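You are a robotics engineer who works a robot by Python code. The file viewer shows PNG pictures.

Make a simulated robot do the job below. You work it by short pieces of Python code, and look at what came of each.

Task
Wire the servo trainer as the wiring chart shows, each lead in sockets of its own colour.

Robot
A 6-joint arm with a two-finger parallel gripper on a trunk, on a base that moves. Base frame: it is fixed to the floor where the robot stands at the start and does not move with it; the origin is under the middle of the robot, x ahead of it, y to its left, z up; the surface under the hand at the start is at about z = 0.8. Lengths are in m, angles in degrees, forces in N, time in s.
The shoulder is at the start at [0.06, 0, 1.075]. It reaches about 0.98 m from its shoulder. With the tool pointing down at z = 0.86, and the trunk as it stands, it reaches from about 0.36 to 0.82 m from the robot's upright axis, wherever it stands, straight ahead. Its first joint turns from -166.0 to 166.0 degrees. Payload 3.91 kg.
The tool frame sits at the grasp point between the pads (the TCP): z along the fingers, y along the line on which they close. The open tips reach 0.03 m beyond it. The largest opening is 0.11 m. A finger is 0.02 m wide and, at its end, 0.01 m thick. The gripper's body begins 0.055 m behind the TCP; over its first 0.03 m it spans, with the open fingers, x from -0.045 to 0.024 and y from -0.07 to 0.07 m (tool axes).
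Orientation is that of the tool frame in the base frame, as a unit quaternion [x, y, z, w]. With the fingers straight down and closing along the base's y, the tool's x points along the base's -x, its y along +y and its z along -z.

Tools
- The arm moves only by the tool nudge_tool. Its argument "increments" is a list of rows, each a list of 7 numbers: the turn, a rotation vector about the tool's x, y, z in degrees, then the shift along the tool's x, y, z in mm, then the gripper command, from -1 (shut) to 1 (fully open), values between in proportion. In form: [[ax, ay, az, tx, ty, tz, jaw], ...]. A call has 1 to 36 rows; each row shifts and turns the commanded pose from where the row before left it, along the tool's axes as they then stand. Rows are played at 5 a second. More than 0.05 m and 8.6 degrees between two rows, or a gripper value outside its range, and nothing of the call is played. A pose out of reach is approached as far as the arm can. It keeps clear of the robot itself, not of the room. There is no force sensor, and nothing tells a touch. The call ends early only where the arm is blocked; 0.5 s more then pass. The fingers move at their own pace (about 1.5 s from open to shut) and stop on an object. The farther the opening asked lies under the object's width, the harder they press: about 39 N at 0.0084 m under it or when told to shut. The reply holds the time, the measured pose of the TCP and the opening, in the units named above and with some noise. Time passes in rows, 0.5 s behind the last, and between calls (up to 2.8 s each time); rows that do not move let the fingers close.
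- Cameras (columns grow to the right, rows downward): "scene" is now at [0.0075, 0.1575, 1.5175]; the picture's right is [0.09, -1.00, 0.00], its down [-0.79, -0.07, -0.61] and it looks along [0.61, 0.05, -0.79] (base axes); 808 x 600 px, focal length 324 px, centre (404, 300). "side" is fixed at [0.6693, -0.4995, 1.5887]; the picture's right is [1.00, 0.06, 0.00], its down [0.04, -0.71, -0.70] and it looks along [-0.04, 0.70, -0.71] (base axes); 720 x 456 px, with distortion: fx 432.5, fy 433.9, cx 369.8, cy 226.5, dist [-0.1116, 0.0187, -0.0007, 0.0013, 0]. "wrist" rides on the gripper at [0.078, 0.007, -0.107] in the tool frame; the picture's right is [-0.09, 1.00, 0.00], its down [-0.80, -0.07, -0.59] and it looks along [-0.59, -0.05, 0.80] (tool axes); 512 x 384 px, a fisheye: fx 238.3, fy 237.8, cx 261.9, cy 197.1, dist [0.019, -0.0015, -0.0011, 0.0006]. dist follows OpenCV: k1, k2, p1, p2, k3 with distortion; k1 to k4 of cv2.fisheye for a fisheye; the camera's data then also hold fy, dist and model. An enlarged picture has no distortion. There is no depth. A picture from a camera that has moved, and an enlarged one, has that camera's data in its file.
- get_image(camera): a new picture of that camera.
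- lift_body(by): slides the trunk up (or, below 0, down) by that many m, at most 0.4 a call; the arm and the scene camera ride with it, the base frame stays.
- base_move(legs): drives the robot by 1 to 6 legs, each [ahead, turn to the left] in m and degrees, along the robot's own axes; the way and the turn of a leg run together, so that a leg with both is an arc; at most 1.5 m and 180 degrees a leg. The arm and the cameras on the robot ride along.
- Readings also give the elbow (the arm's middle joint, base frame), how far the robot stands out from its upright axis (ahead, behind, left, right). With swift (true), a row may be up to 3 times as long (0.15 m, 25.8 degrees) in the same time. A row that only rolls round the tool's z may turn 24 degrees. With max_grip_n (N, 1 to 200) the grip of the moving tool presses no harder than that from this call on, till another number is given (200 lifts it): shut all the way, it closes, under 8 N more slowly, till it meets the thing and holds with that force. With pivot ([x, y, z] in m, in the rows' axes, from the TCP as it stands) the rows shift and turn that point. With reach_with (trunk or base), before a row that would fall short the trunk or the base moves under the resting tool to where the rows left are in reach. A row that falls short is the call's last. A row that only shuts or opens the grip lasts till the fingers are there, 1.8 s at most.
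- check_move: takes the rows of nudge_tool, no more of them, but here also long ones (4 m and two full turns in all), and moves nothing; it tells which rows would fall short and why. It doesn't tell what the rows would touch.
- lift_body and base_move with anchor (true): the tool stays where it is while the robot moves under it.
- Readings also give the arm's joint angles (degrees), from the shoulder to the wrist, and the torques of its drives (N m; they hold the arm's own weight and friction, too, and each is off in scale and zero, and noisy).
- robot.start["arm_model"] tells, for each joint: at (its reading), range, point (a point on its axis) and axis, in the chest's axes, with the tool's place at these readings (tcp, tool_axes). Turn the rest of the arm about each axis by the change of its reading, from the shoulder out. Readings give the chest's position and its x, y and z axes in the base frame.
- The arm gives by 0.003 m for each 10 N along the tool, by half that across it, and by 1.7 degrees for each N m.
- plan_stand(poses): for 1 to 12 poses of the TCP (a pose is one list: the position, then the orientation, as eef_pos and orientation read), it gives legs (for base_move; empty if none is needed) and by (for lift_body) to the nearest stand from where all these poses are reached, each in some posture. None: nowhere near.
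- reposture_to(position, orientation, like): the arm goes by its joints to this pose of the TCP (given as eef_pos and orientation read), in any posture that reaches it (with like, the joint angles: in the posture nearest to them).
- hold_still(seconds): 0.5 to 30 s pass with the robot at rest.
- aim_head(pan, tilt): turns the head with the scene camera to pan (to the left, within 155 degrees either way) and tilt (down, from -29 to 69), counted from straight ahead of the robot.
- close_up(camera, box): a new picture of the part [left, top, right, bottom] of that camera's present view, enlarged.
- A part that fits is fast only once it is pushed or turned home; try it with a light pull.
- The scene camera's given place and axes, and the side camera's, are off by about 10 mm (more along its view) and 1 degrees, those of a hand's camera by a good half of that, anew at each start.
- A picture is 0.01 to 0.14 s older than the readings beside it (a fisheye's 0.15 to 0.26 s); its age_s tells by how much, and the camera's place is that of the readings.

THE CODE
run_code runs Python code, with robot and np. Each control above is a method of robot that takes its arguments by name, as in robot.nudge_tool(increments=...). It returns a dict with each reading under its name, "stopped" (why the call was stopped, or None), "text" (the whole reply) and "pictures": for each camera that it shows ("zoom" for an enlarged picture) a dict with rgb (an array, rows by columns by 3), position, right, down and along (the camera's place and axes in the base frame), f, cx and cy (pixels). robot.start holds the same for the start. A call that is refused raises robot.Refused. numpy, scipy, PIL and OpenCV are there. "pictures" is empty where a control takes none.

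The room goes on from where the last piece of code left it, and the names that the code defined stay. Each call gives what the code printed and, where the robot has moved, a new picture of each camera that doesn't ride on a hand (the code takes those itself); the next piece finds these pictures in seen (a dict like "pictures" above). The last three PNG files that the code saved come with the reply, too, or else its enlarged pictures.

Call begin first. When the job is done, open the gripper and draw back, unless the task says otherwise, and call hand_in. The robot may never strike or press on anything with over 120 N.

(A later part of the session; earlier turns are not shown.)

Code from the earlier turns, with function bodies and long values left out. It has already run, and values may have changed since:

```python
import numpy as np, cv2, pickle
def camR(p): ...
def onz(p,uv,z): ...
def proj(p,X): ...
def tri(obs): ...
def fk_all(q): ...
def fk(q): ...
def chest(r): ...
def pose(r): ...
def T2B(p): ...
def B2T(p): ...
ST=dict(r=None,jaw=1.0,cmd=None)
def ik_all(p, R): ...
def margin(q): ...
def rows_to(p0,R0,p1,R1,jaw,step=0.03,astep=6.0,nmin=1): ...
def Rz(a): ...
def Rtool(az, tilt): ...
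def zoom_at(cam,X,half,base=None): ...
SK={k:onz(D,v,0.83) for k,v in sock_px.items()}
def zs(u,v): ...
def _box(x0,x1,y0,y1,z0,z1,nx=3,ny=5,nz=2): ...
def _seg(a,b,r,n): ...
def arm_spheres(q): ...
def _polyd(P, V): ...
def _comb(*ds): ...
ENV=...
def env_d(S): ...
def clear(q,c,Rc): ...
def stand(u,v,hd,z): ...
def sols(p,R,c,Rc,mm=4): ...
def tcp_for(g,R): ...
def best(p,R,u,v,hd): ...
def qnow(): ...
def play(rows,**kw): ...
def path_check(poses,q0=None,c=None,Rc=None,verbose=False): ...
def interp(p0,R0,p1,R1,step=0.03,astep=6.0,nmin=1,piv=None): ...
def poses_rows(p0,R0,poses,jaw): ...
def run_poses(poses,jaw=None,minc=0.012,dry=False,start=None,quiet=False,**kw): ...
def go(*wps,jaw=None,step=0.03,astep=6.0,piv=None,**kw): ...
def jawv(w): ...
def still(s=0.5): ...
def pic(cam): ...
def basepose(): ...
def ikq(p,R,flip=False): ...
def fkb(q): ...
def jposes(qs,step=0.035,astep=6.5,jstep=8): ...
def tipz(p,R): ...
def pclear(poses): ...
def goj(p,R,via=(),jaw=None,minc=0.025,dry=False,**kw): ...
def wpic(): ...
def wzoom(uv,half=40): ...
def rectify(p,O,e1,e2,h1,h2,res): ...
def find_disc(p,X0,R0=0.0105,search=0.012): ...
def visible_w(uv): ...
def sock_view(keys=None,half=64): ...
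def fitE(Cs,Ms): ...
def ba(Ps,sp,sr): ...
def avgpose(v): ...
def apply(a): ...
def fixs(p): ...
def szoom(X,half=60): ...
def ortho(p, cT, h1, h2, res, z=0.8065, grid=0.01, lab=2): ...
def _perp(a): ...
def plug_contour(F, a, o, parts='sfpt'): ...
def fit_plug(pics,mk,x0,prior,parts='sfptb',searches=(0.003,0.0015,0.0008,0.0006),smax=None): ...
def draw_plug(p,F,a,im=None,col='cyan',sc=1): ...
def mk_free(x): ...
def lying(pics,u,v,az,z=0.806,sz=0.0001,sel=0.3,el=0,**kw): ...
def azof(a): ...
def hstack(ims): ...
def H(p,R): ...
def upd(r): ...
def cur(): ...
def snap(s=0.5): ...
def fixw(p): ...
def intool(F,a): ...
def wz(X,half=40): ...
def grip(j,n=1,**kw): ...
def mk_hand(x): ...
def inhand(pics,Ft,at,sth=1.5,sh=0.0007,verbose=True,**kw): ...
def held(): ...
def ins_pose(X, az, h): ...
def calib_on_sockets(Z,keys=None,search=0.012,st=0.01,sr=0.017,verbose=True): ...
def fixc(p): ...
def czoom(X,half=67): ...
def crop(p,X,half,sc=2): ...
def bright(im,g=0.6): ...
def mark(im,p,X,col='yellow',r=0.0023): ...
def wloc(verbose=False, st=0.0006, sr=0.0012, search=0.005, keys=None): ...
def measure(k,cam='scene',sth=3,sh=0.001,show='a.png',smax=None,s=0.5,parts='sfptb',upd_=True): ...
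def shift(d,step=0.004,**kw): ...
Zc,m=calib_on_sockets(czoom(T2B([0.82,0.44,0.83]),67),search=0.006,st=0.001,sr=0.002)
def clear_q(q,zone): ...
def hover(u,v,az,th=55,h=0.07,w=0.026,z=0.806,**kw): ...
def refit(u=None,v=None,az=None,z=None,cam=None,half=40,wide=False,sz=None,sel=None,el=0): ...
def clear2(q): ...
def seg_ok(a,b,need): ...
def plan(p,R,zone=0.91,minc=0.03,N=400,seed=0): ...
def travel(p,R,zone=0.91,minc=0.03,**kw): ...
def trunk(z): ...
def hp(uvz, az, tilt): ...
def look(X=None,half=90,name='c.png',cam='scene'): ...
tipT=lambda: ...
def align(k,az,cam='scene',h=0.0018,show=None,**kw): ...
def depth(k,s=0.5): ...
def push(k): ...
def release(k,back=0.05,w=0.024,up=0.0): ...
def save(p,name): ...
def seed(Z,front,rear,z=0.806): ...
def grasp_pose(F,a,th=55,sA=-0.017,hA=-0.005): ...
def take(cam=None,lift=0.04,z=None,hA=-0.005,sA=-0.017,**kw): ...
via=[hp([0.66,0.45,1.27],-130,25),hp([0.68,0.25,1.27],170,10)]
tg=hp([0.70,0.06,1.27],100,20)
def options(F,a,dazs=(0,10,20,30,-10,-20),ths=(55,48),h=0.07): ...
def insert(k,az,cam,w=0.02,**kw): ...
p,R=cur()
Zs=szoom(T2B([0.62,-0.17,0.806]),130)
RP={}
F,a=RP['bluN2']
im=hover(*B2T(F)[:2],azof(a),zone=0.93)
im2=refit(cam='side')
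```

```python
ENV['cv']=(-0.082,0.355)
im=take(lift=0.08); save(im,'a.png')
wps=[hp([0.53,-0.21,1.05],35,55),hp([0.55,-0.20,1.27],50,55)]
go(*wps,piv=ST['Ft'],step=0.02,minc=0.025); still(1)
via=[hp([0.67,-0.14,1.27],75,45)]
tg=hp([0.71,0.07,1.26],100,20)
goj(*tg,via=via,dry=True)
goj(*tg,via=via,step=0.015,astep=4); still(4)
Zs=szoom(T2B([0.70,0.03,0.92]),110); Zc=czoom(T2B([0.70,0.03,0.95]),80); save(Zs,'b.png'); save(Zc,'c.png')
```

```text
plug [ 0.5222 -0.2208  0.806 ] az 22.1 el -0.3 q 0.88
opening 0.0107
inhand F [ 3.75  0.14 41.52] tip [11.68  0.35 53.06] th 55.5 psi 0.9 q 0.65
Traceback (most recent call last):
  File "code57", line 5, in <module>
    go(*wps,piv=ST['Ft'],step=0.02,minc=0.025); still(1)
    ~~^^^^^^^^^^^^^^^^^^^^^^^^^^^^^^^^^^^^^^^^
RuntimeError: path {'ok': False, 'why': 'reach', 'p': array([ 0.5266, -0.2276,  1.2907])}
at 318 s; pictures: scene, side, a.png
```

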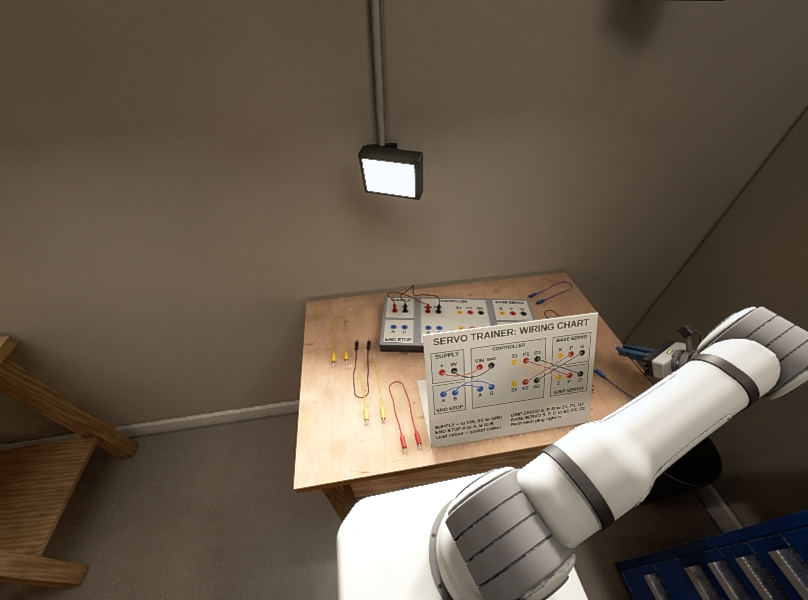

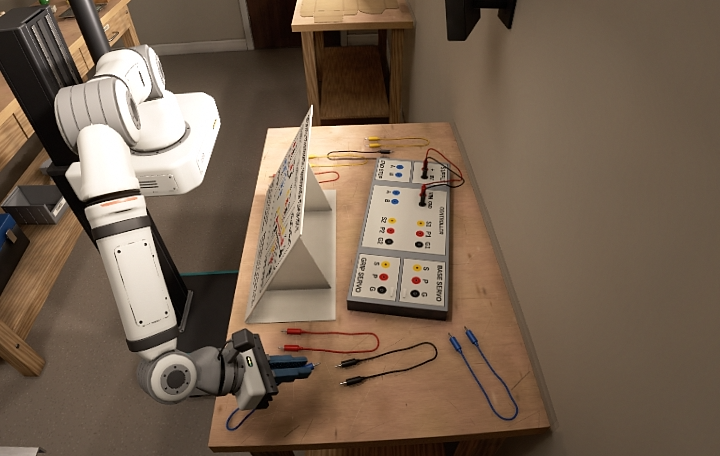

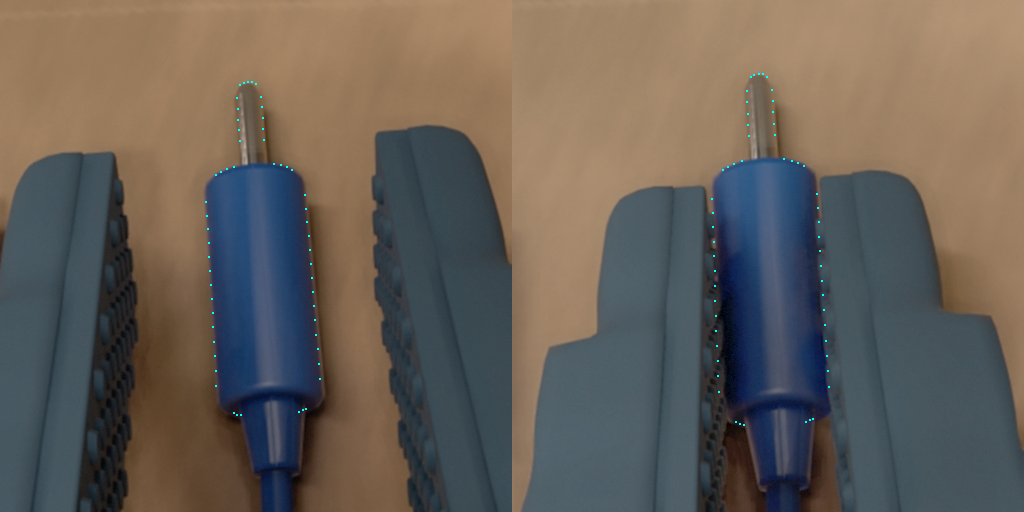

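```python
wps=[hp([0.53,-0.21,1.05],15,55),hp([0.56,-0.20,1.27],10,55),hp([0.72,-0.15,1.27],10,55),hp([0.73,0.0,1.27],35,50)]
go(*wps,piv=ST['Ft'],dry=True)
go(*wps,piv=ST['Ft'],step=0.016,minc=0.025)
tg=hp([0.71,0.07,1.26],100,25)
goj(*tg,dry=True)
goj(*tg,step=0.015,astep=4); still(4)
Zs=szoom(T2B([0.70,0.03,0.92]),110); Zc=czoom(T2B([0.70,0.03,0.95]),80); save(Zs,'b.png'); save(Zc,'c.png')
```

```text
{'ok': True, 'mm': np.float64(41.8), 'jump': np.float64(3.8), 'cl': {'chart': np.float64(0.1), 'wall': np.float64(0.229), 'lamp': np.float64(0.311), 'panel': np.float64(0.237), 'table': np.float64(0.131)}, 'q': array([45.8, 33.9,  0. , 70.6, 52. , 73.2, 84.9])}
at [ 0.7038 -0.017   1.2958] err mm [1.9 2.5 2. ] deg [ 0.09 -0.15 -0.01] open 0.0107 minclear ('chart', np.float64(0.1))
0.155 {'ok': True, 'mm': np.float64(0.1), 'jump': np.float64(3.3), 'cl': {'chart': np.float64(0.249), 'wall': np.float64(0.155), 'lamp': np.float64(0.205), 'panel': np.float64(0.46), 'table': np.float64(0.352)}, 'q': array([ 32.5,  52.2,   0. ,  28.7,  20.4, 114.9,  54.4])} 13
Traceback (most recent call last):
  File "code58", line 7, in <module>
    goj(*tg,step=0.015,astep=4); still(4)
    ~~~^^^^^^^^^^^^^^^^^^^^^^^^
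RuntimeError: path {'ok': True, 'mm': np.float64(0.1), 'jump': np.float64(2.1), 'cl': {'chart': np.float64(0.249), 'wall': np.float64(0.155), 'lamp': np.float64(0.205), 'panel': np.float64(0.46), 'table': np.float64(0.352)}, 'q': array([ 32.5,  52.2,   0. ,  28.7,  20.4, 114.9,  54.4])}
at 329 s; pictures: scene, side
```

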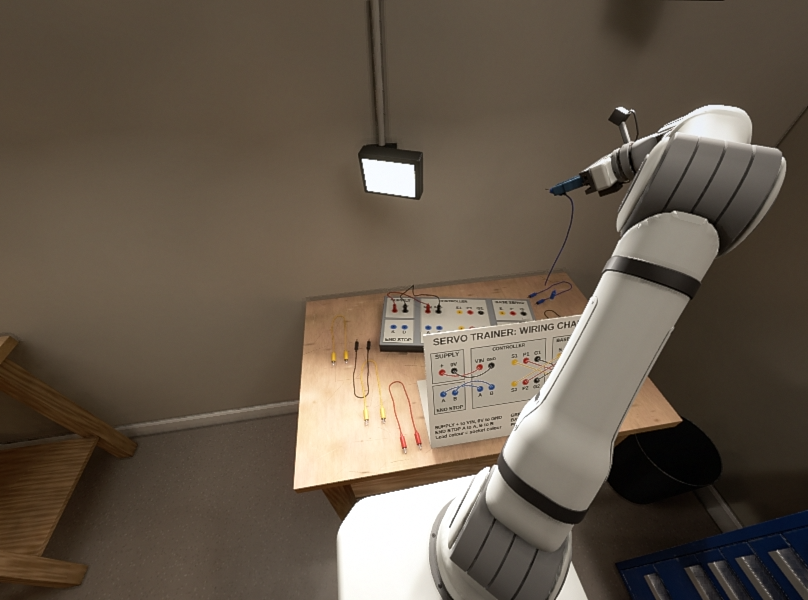

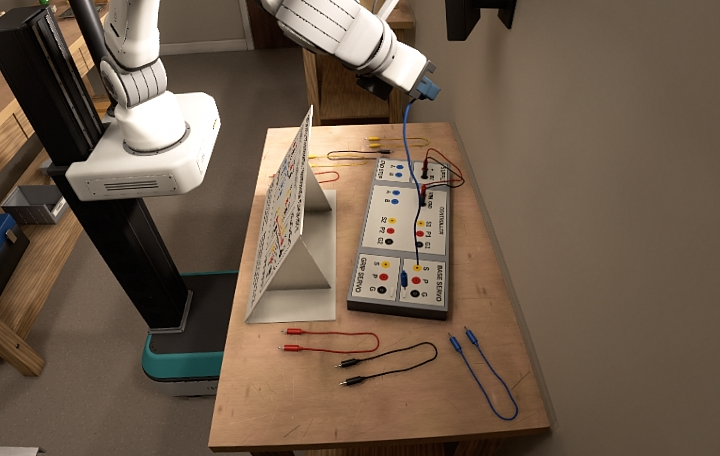

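```python
tg=hp([0.71,0.08,1.26],100,12)
goj(*tg,step=0.015,astep=4); still(4)
Zs=szoom(T2B([0.70,0.03,0.98]),150); Zc=czoom(T2B([0.70,0.03,1.0]),90); save(Zs,'b.png'); save(Zc,'c.png')
```

```text
at [0.712 0.068 1.299] err mm [-0.   0.2 -0.8] deg [ 0.08  0.08 -0.07] open 0.0107 minclear ('wall', np.float64(0.159))
at 343 s; pictures: scene, side, b.png, c.png
```

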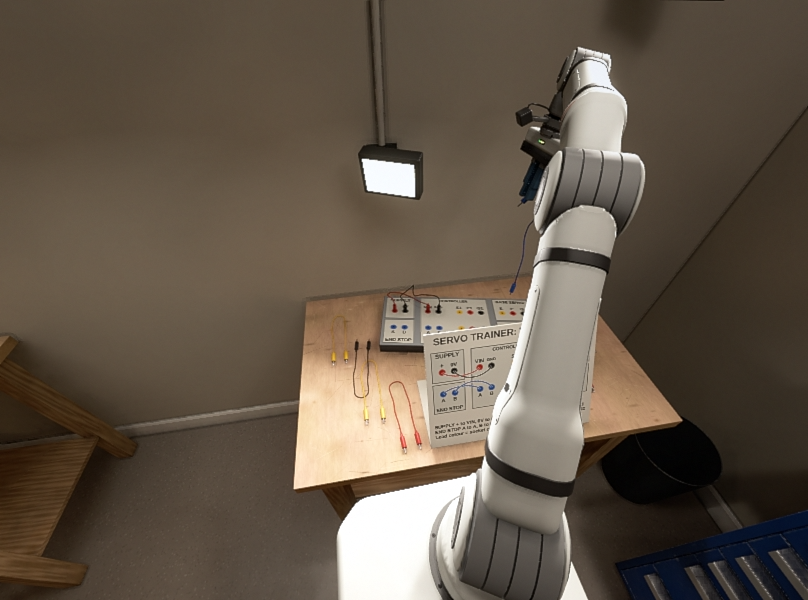

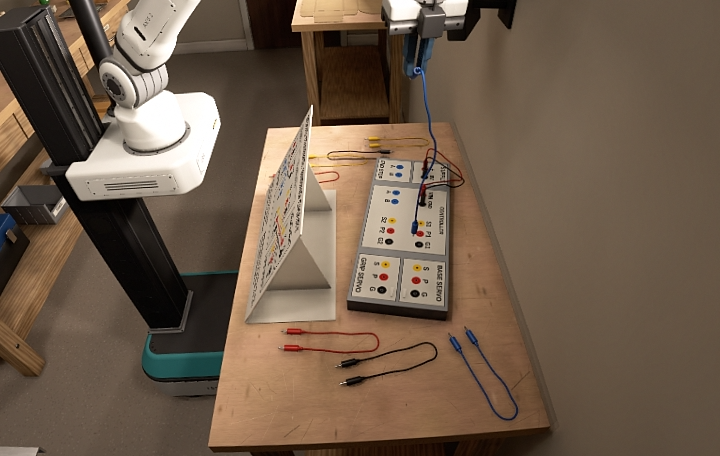

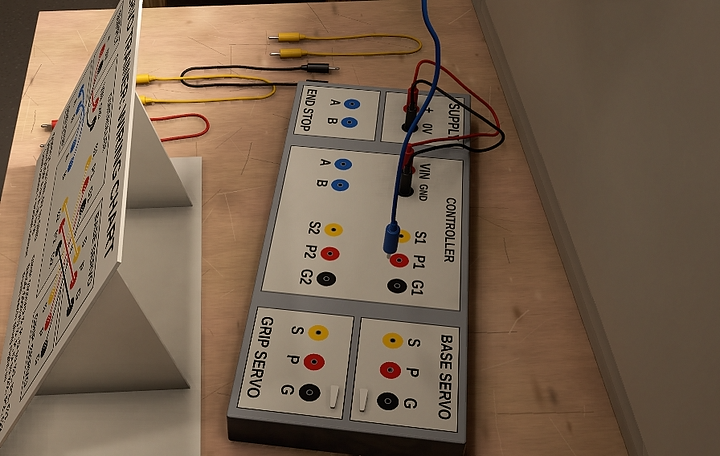

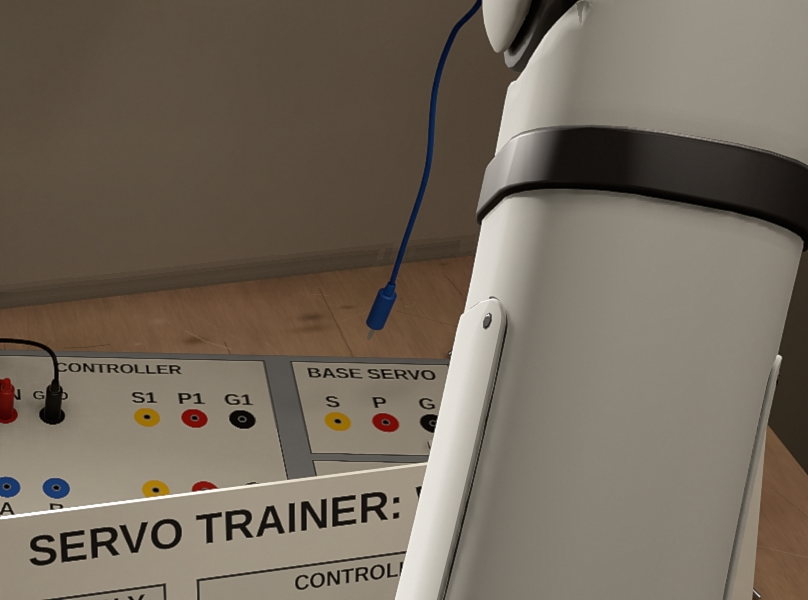

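```python
X,res=tri([(Zc,(369,340)),(Zs,(388,259))]); print(B2T(X),res)
X,res=tri([(Zc,(428,160)),(Zs,(436,60))]); print(B2T(X),res)
tg=hp([0.67,0.02,1.25],165,5)
goj(*tg,dry=True); goj(*tg,step=0.015,astep=3); still(4)
Zs=szoom(T2B([0.70,0.03,0.98]),150); Zc=czoom(T2B([0.70,0.03,1.0]),90); save(hstack([Zs,Zc]),'b.png')
```

```text
[0.7266 0.0287 0.9408] [0.0029, 0.0029]
[0.734  0.0411 1.1181] [0.0275, 0.0275]
0.162 {'ok': True, 'mm': np.float64(16.0), 'jump': np.float64(6.2), 'cl': {'chart': np.float64(0.289), 'wall': np.float64(0.162), 'lamp': np.float64(0.176), 'panel': np.float64(0.503), 'table': np.float64(0.352)}, 'q': array([ 30.3,  37.4,   0. ,  53.8,  -1.2,  93.6, -14.5])} 11
at [0.6764 0.0166 1.2912] err mm [-0.6 -1.3  0.2] deg [-0.1   0.18  0.01] open 0.0107 minclear ('wall', np.float64(0.161))
at 353 s; pictures: scene, side, b.png
```

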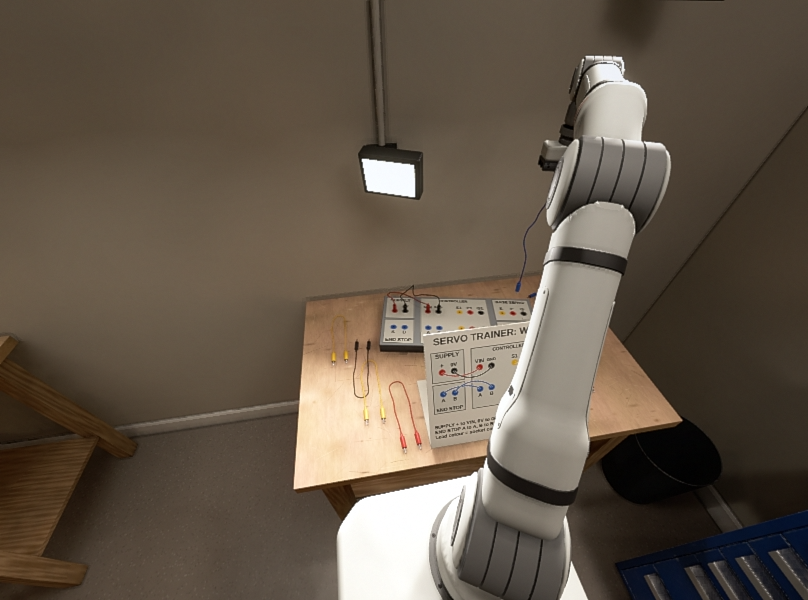

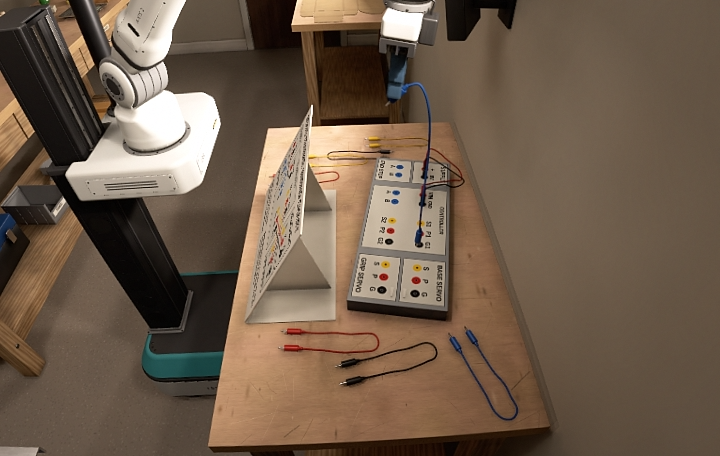

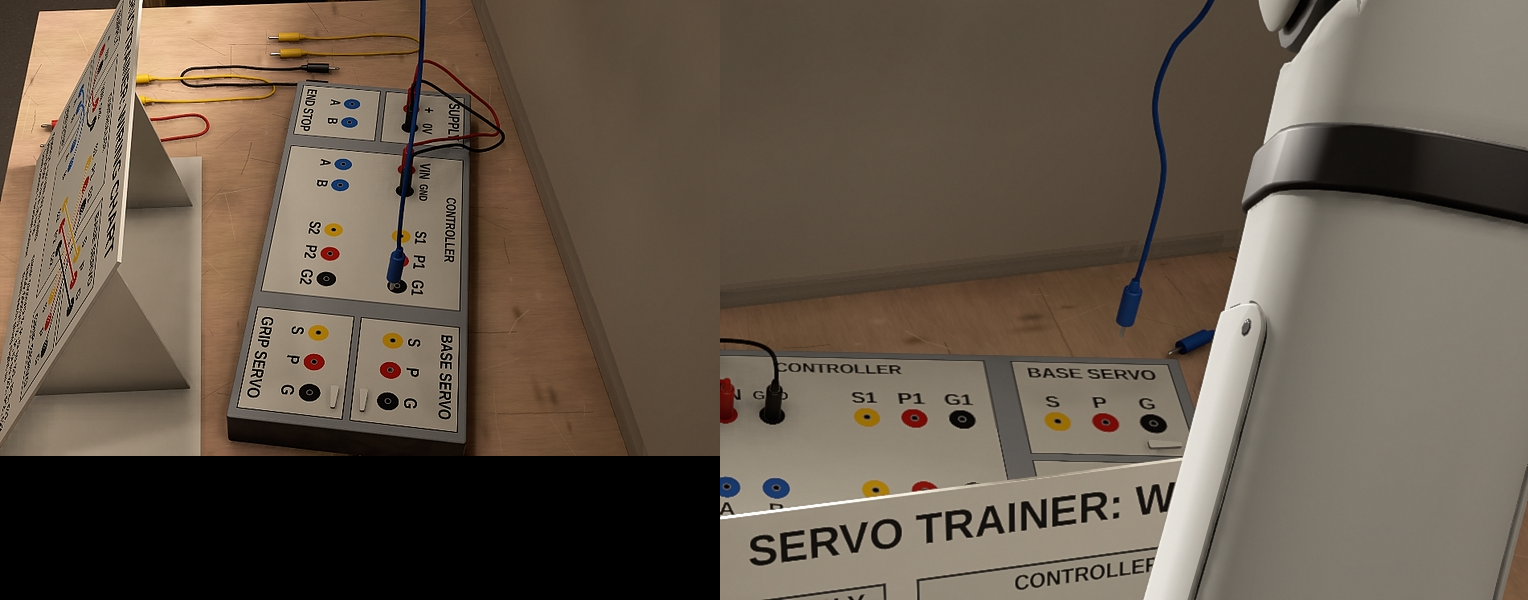

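```python
X,res=tri([(Zc,(1123-720,337)),(Zs,(393,290))]); print(B2T(X),res)
d=np.array([0.708,0.0,0.84])-B2T(X); h0=B2T(held()[0])+d; print(h0)
wps=[hp(h0,165,5),hp(h0+[0.01,0.08,-0.05],160,0),hp([0.68,0.18,1.02],135,-10),hp([0.70,0.23,0.94],105,-30),ins_pose(SK['CB'],95,0.03)]
go(*wps,piv=ST['Ft'],dry=True)
go(*wps,piv=ST['Ft'],step=0.012,astep=4,minc=0.025)
W=snap(); Zs=szoom(T2B([0.70,0.12,0.87]),110); save(hstack([W,Zs]),'b.png')
```

```text
[0.7291 0.0001 0.934 ] [0.0008, 0.0008]
[0.6484 0.0196 1.1539]
{'ok': True, 'mm': np.float64(26.0), 'jump': np.float64(15.0), 'cl': {'chart': np.float64(0.079), 'wall': np.float64(0.168), 'lamp': np.float64(0.09), 'panel': np.float64(0.108), 'table': np.float64(0.148)}, 'q': array([ -4. ,  52.9,   0. ,  95. , -52.1,  45.9, 131.5])}
at [0.7111 0.2615 0.9212] err mm [ 0.  -0.5  0.9] deg [-0.28 -0.49 -0.02] open 0.0107 minclear ('chart', np.float64(0.079))
at 363 s; pictures: scene, side, b.png
```

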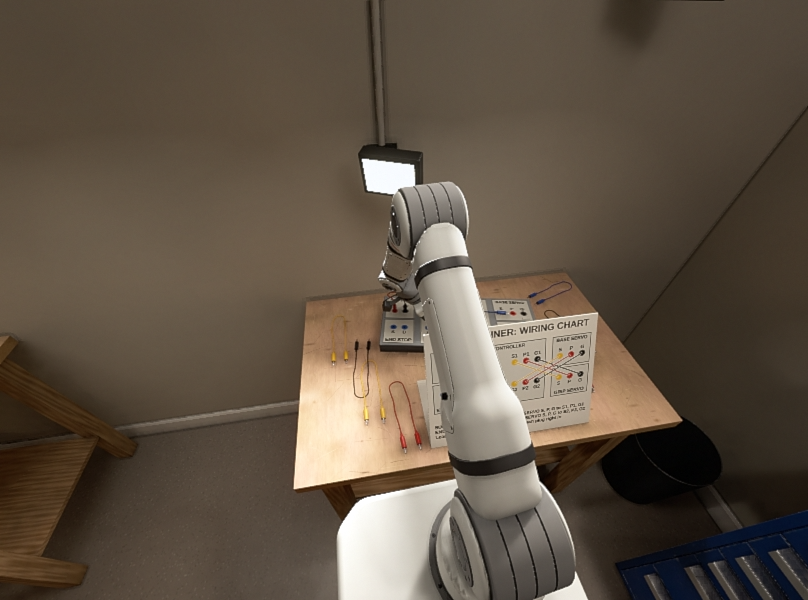

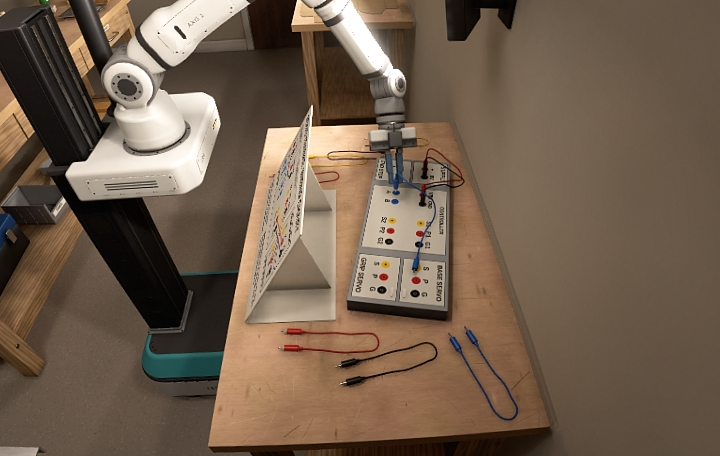

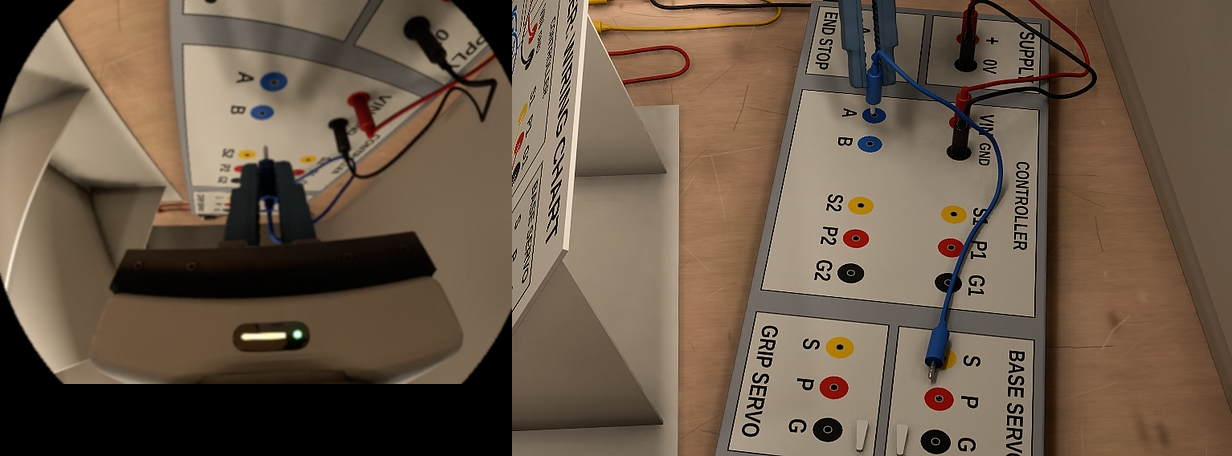

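```python
insert('CB',95,'side')
Zs=szoom(T2B([0.73,0.02,0.846]),60); save(Zs,'c.png')
```

```text
inhand F [ 4.07  0.04 40.79] tip [12.14  0.12 52.23] th 54.8 psi 0.3 q 0.78
  tip-socket mm [-0.81  0.06 15.39] lean deg [-0.   0.8] n 3 7
inhand F [ 3.9   0.11 41.13] tip [11.87  0.06 52.64] th 55.3 psi -0.2 q 0.68
  tip-socket mm [-0.15  1.12  3.89] lean deg [-0.6 -0.2] n 4 7
inhand F [ 3.99  0.16 41.05] tip [12.13  0.14 52.44] th 54.4 psi -0.1 q 0.79
  tip-socket mm [-0.05  0.44  1.65] lean deg [-0.5  0.7] n 4 6
  tip mm [ 0.1  -0.2  -5.76] n 3 rear slip -0.1 tq -32.44 open 0.0107
  tip mm [  0.06  -0.38 -14.13] n 3 rear slip -0.1 tq -24.03 open 0.0107
  tip mm [  0.08  -0.33 -14.21] n 3 rear slip -0.2 tq -20.47 open 0.0107
  tip mm [ -0.01  -0.14 -14.08] n 3 rear slip -0.2 tq -35.95 open 0.0107
depths mm [ 5.7 14.  14.  13.9]
at 376 s; pictures: scene, side, a.png, b.png, c.png
```

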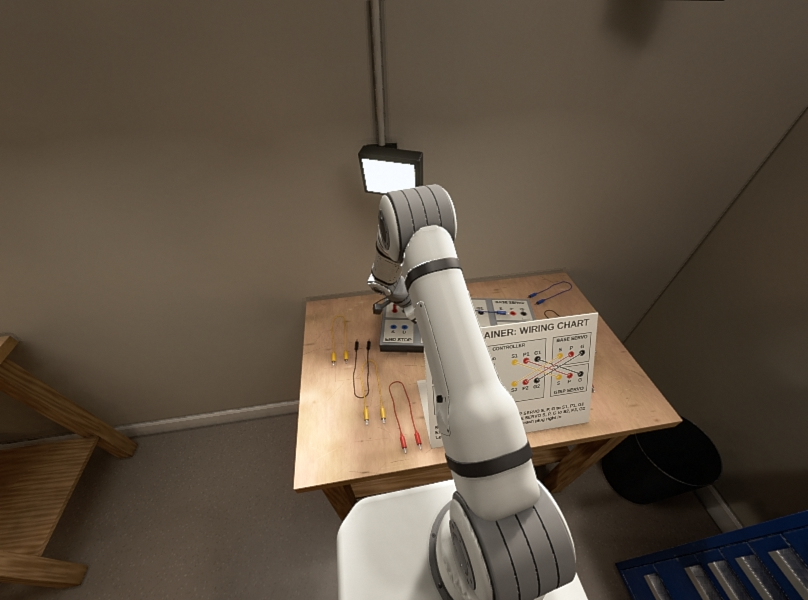

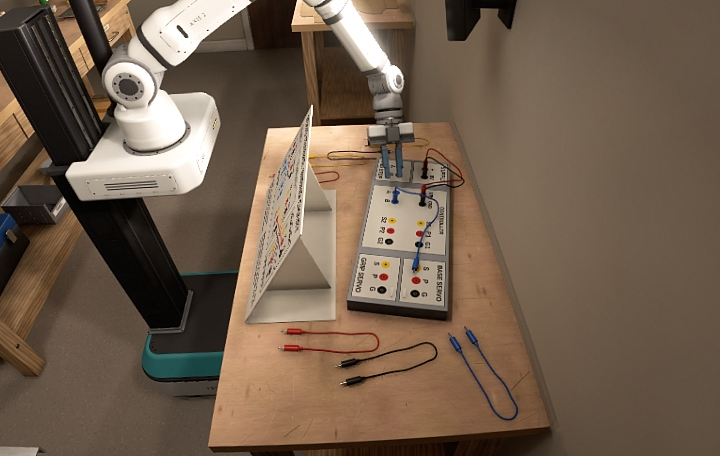

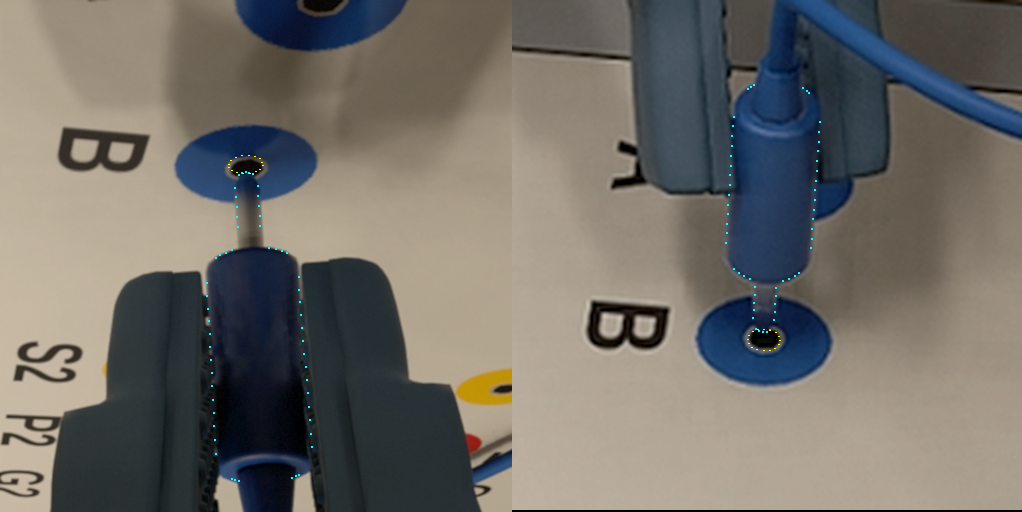

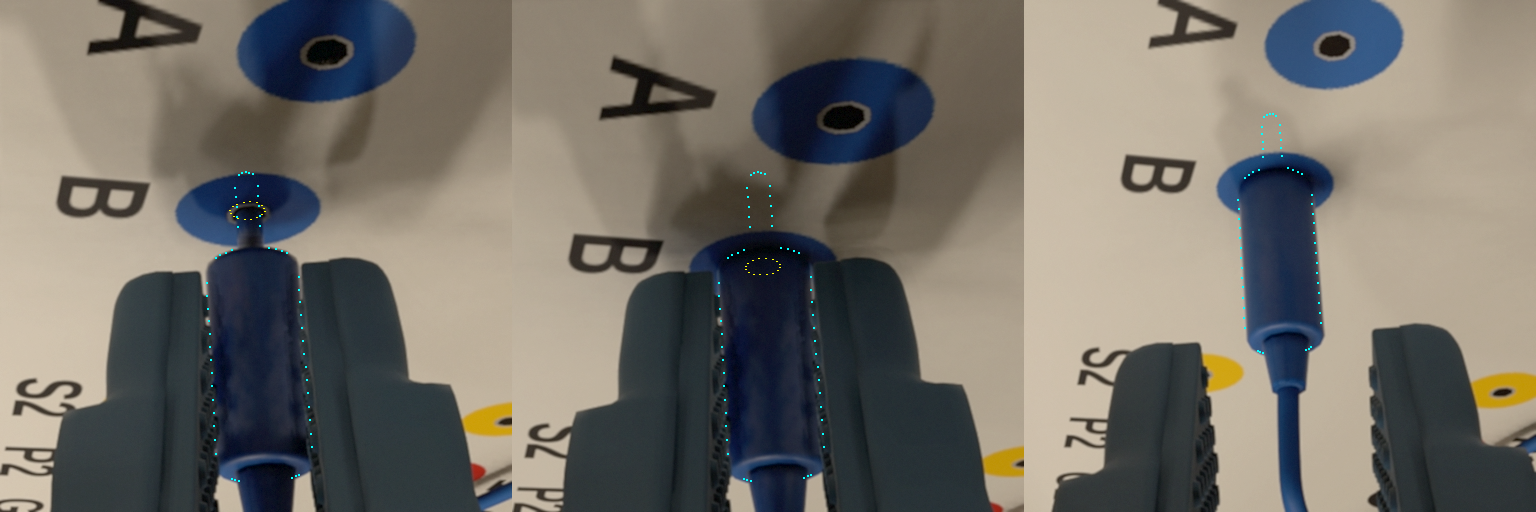

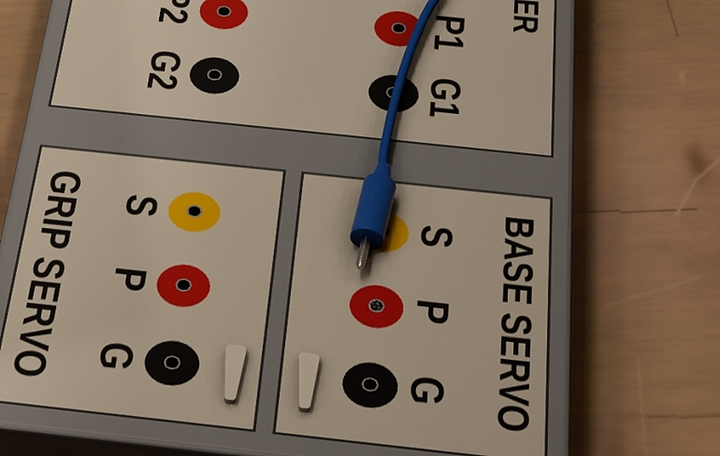

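```python
F,a=lying([Zs],*seed(Zs,(368,238),(379,182),0.846),z=0.846); options(F,a,dazs=(0,),ths=(55,))
shift([0,0,0.05],step=0.02)
im=hover(*B2T(F)[:2],azof(a),th=53,w=0.026,z=0.846,zone=0.93,h=0.08); wloc(); im2=refit(z=0.846)
save(hstack([im,im2]),'a.png'); print(qnow())
```

```text
plug [0.7321 0.0132 0.846 ] az -108.0 el -0.1 q 0.88
55 0 [ 11.  76.   0.  62. -60.  69. -46.] mm 42 {'chart': 74, 'wall': 99, 'lamp': 122, 'panel': 22, 'table': 62}
end clearances [ 0.1    0.169  0.072  0.073  0.113 -0.017] [ 0.131  0.102  0.082  0.079  0.119 -0.011]
at [0.7427 0.045  0.9478] err mm [-0.3 -1.5  0.8] deg [-0.22  0.14 -0.42] open 0.0255 minclear ('lamp', np.float64(0.051))
plug [0.7319 0.0137 0.846 ] az -107.9 el -0.4 q 0.84
[ 12.   65.9   0.   68.1 -57.8  69.8 -49.9]
at 384 s; pictures: scene, side, a.png
```

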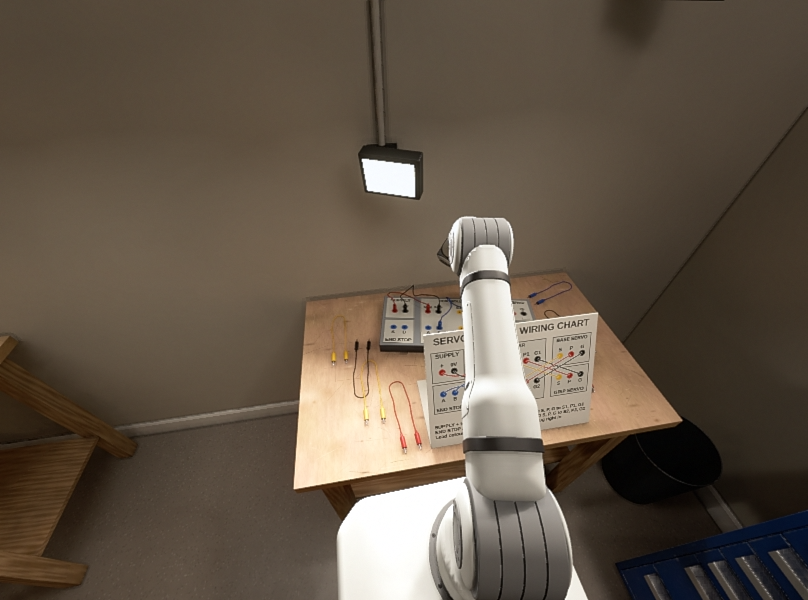

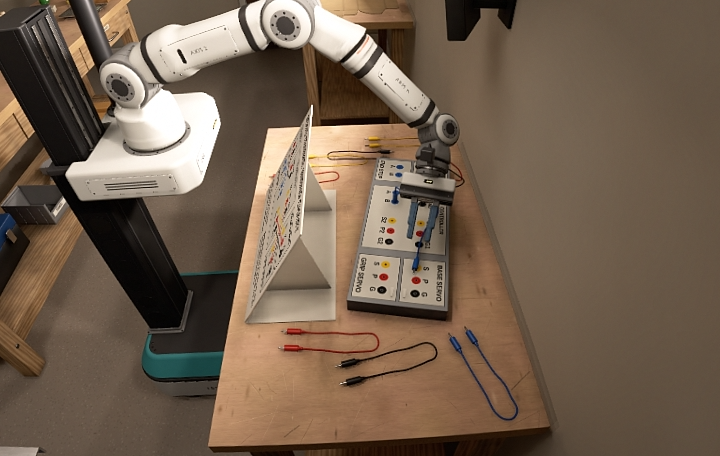

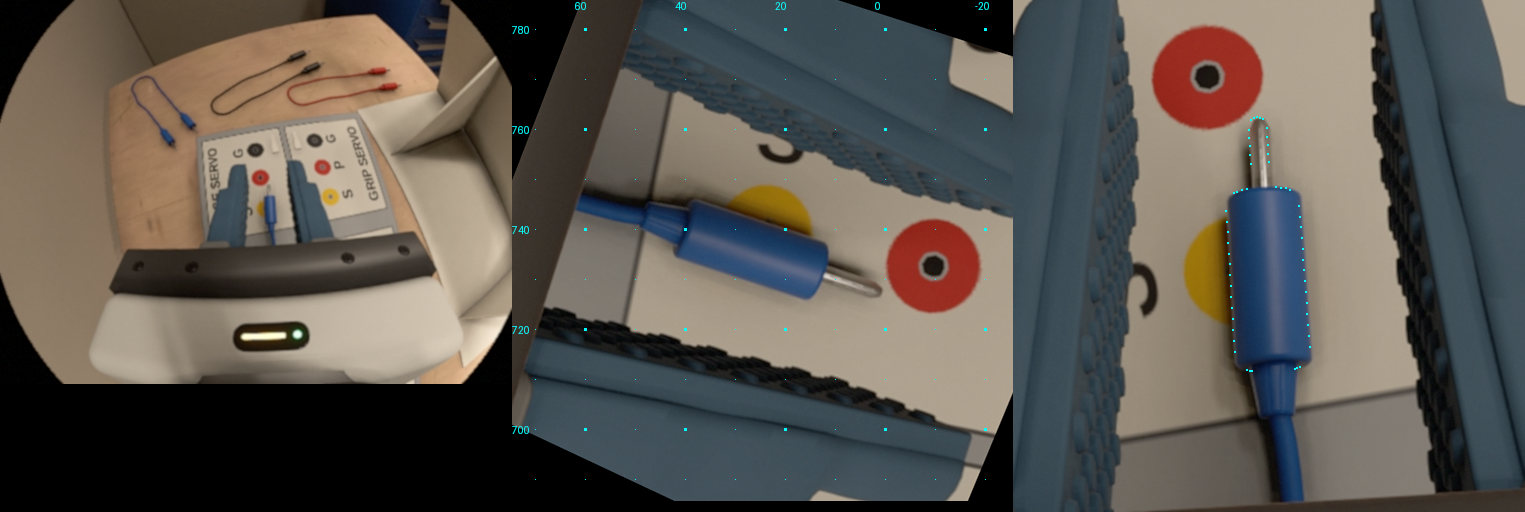

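```python
im=take(z=0.846,lift=0.06); save(im,'a.png')
wps=[hp([0.66,0.0,0.92],-100,45),ins_pose(T2B([0.645,0.04,0.84]),-85,0.06),ins_pose(T2B([0.635,0.20,0.84]),-85,0.07),ins_pose(T2B([0.63,0.42,0.84]),-90,0.07),ins_pose(T2B([0.70,0.42,0.84]),-100,0.07),ins_pose(SK['EB'],-112,0.04)]
go(*wps,piv=tipT(),dry=True)
go(*wps,piv=tipT(),step=0.015,astep=4,minc=0.025)
W=snap(); save(hstack([W,czoom(SK['EB'],67)]),'b.png'); look(SK['CA'],cam='side',half=90);
```

```text
plug [0.7319 0.0135 0.846 ] az -108.4 el -0.5 q 0.93
opening 0.0106
inhand F [ 3.35  0.41 39.58] tip [11.52  0.18 50.94] th 54.3 psi -0.9 q 0.75
{'ok': True, 'mm': np.float64(26.4), 'jump': np.float64(10.6), 'cl': {'chart': np.float64(0.024), 'wall': np.float64(0.136), 'lamp': np.float64(0.094), 'panel': np.float64(0.097), 'table': np.float64(0.137)}, 'q': array([  12.4,   51.6,    0. ,   96.7,   59.3,   42. , -128.6])}
Traceback (most recent call last):
  File "code64", line 5, in <module>
    go(*wps,piv=tipT(),step=0.015,astep=4,minc=0.025)
    ~~^^^^^^^^^^^^^^^^^^^^^^^^^^^^^^^^^^^^^^^^^^^^^^^
RuntimeError: path {'ok': True, 'mm': np.float64(26.4), 'jump': np.float64(7.1), 'cl': {'chart': np.float64(0.024), 'wall': np.float64(0.119), 'lamp': np.float64(0.094), 'panel': np.float64(0.093), 'table': np.float64(0.133)}, 'q': array([  12.4,   51.6,    0. ,   96.7,   59.3,   42. , -128.6])}
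at 389 s; pictures: scene, side, a.png
```

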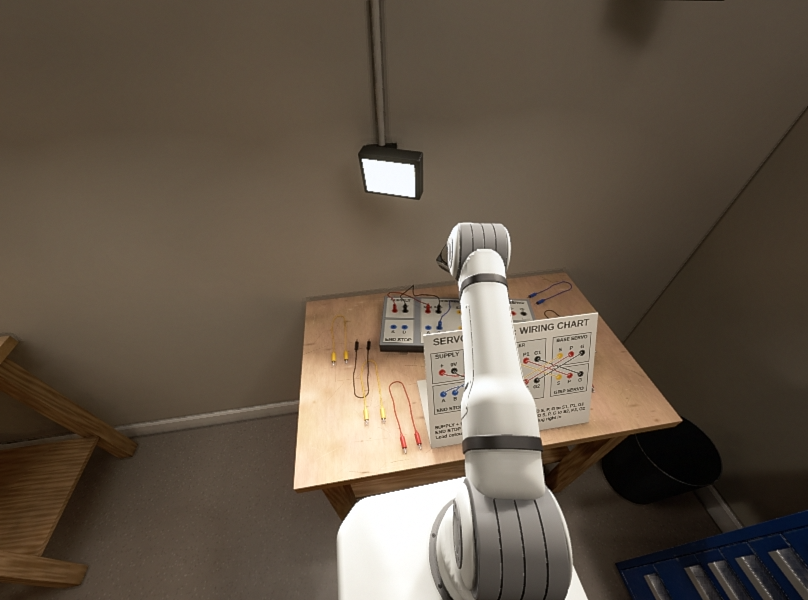

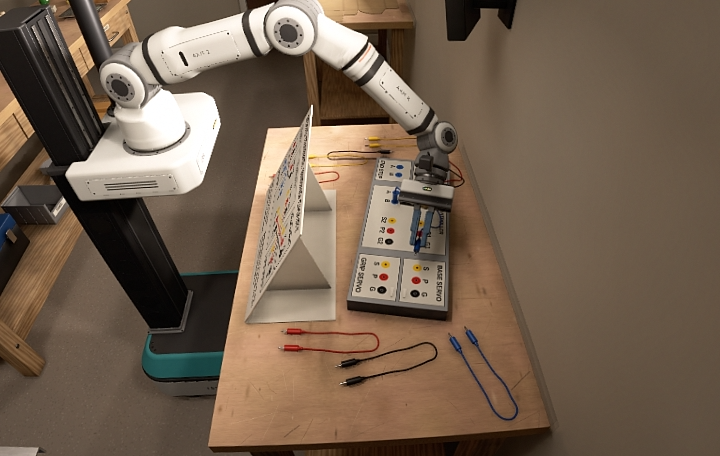

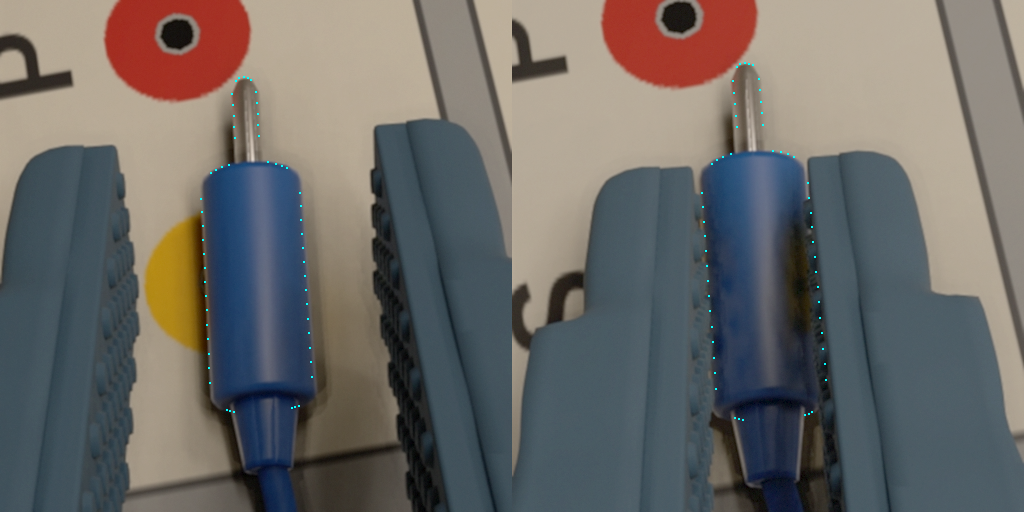

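```python
wps=[hp([0.67,0.0,0.92],-100,45),ins_pose(T2B([0.66,0.05,0.84]),-82,0.06),ins_pose(T2B([0.652,0.20,0.84]),-80,0.07),ins_pose(T2B([0.645,0.43,0.84]),-82,0.07),ins_pose(T2B([0.70,0.42,0.84]),-100,0.07),ins_pose(SK['EB'],-112,0.04)]
go(*wps,piv=tipT(),step=0.015,astep=4,minc=0.025)
W=snap(); save(hstack([W,czoom(SK['EB'],67)]),'b.png'); look(SK['CA'],cam='side',half=90);
```

```text
at [0.7291 0.3309 0.9264] err mm [ 1.4  0.5 -1.6] deg [-0.01  0.16  0.4 ] open 0.0106 minclear ('chart', np.float64(0.05))
at 404 s; pictures: scene, side, b.png, c.png
```

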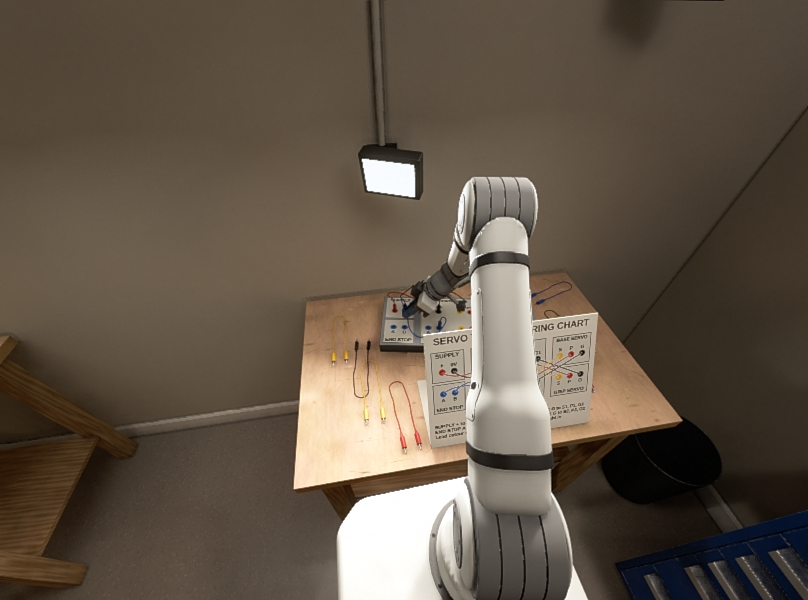

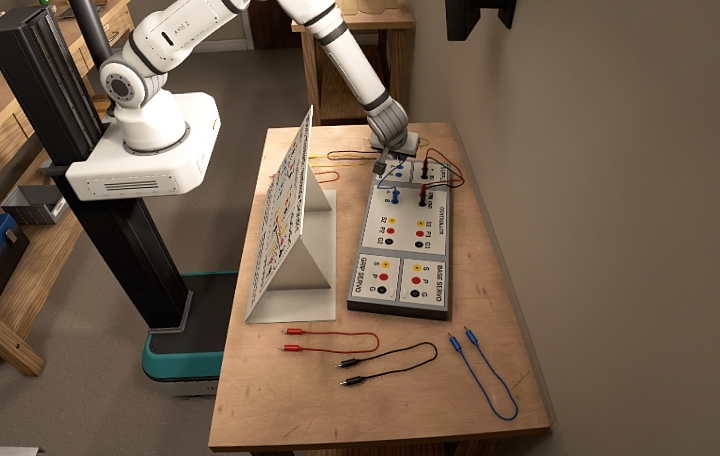

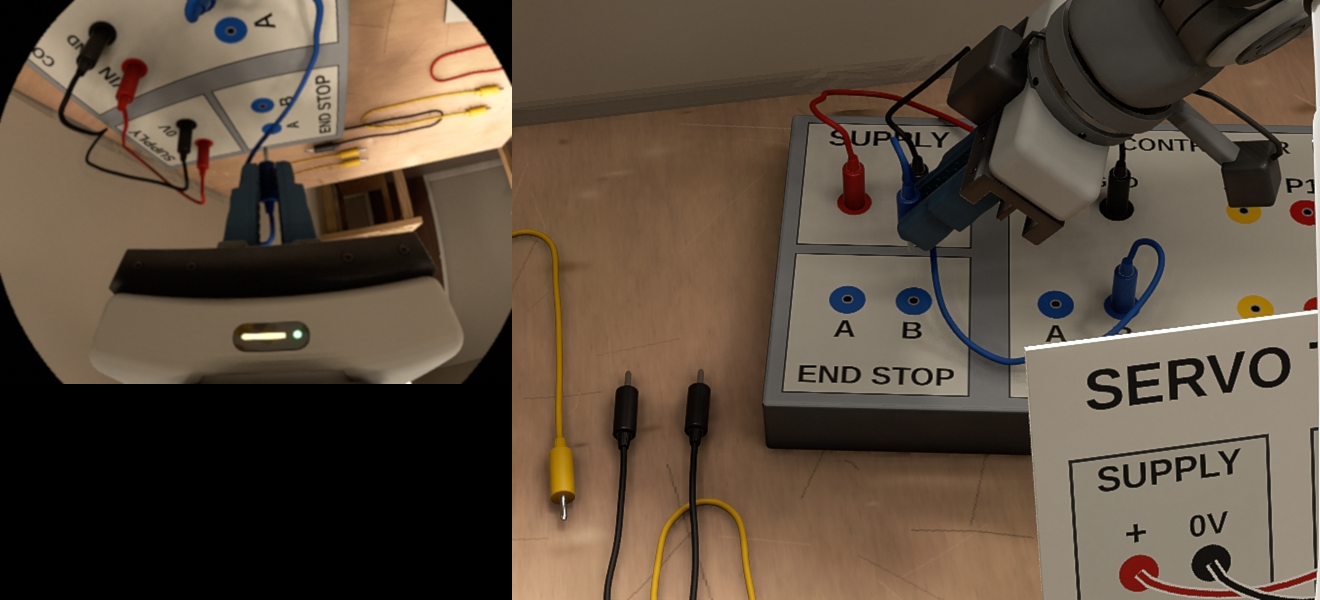

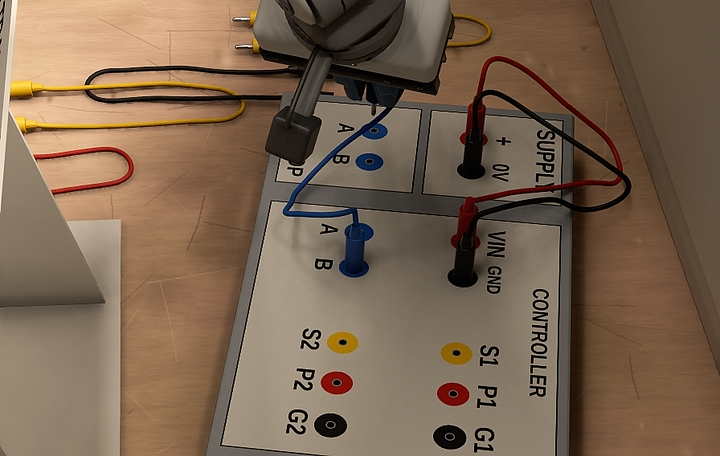

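```python
go(ins_pose(SK['EB']+T2B([-0.02,0.05,0]),-112,0.07),piv=tipT(),step=0.012,quiet=True)
via=[hp([0.715,0.41,0.925],-150,-8),hp([0.715,0.41,0.925],140,-8)]
tg=ins_pose(SK['EB']+T2B([-0.015,0.04,0]),85,0.07)
goj(*tg,via=via,dry=True); goj(*tg,via=via,step=0.015,astep=4)
go(ins_pose(SK['EB'],85,0.03),piv=tipT(),step=0.012,quiet=True)
W=snap(); save(hstack([W,szoom(SK['CA'],80)]),'b.png')
```

```text
0.053 {'ok': True, 'mm': np.float64(35.8), 'jump': np.float64(8.1), 'cl': {'chart': np.float64(0.075), 'wall': np.float64(0.151), 'lamp': np.float64(0.053), 'panel': np.float64(0.143), 'table': np.float64(0.183)}, 'q': array([-17.4,  55. ,   0. ,  82. , -36.9,  63.8, 136.2])} 35
at [0.7219 0.4078 0.9548] err mm [ 0.9 -2.  -3.2] deg [-0.1   0.03 -0.4 ] open 0.0106 minclear ('lamp', np.float64(0.053))
at 418 s; pictures: scene, side, b.png
```

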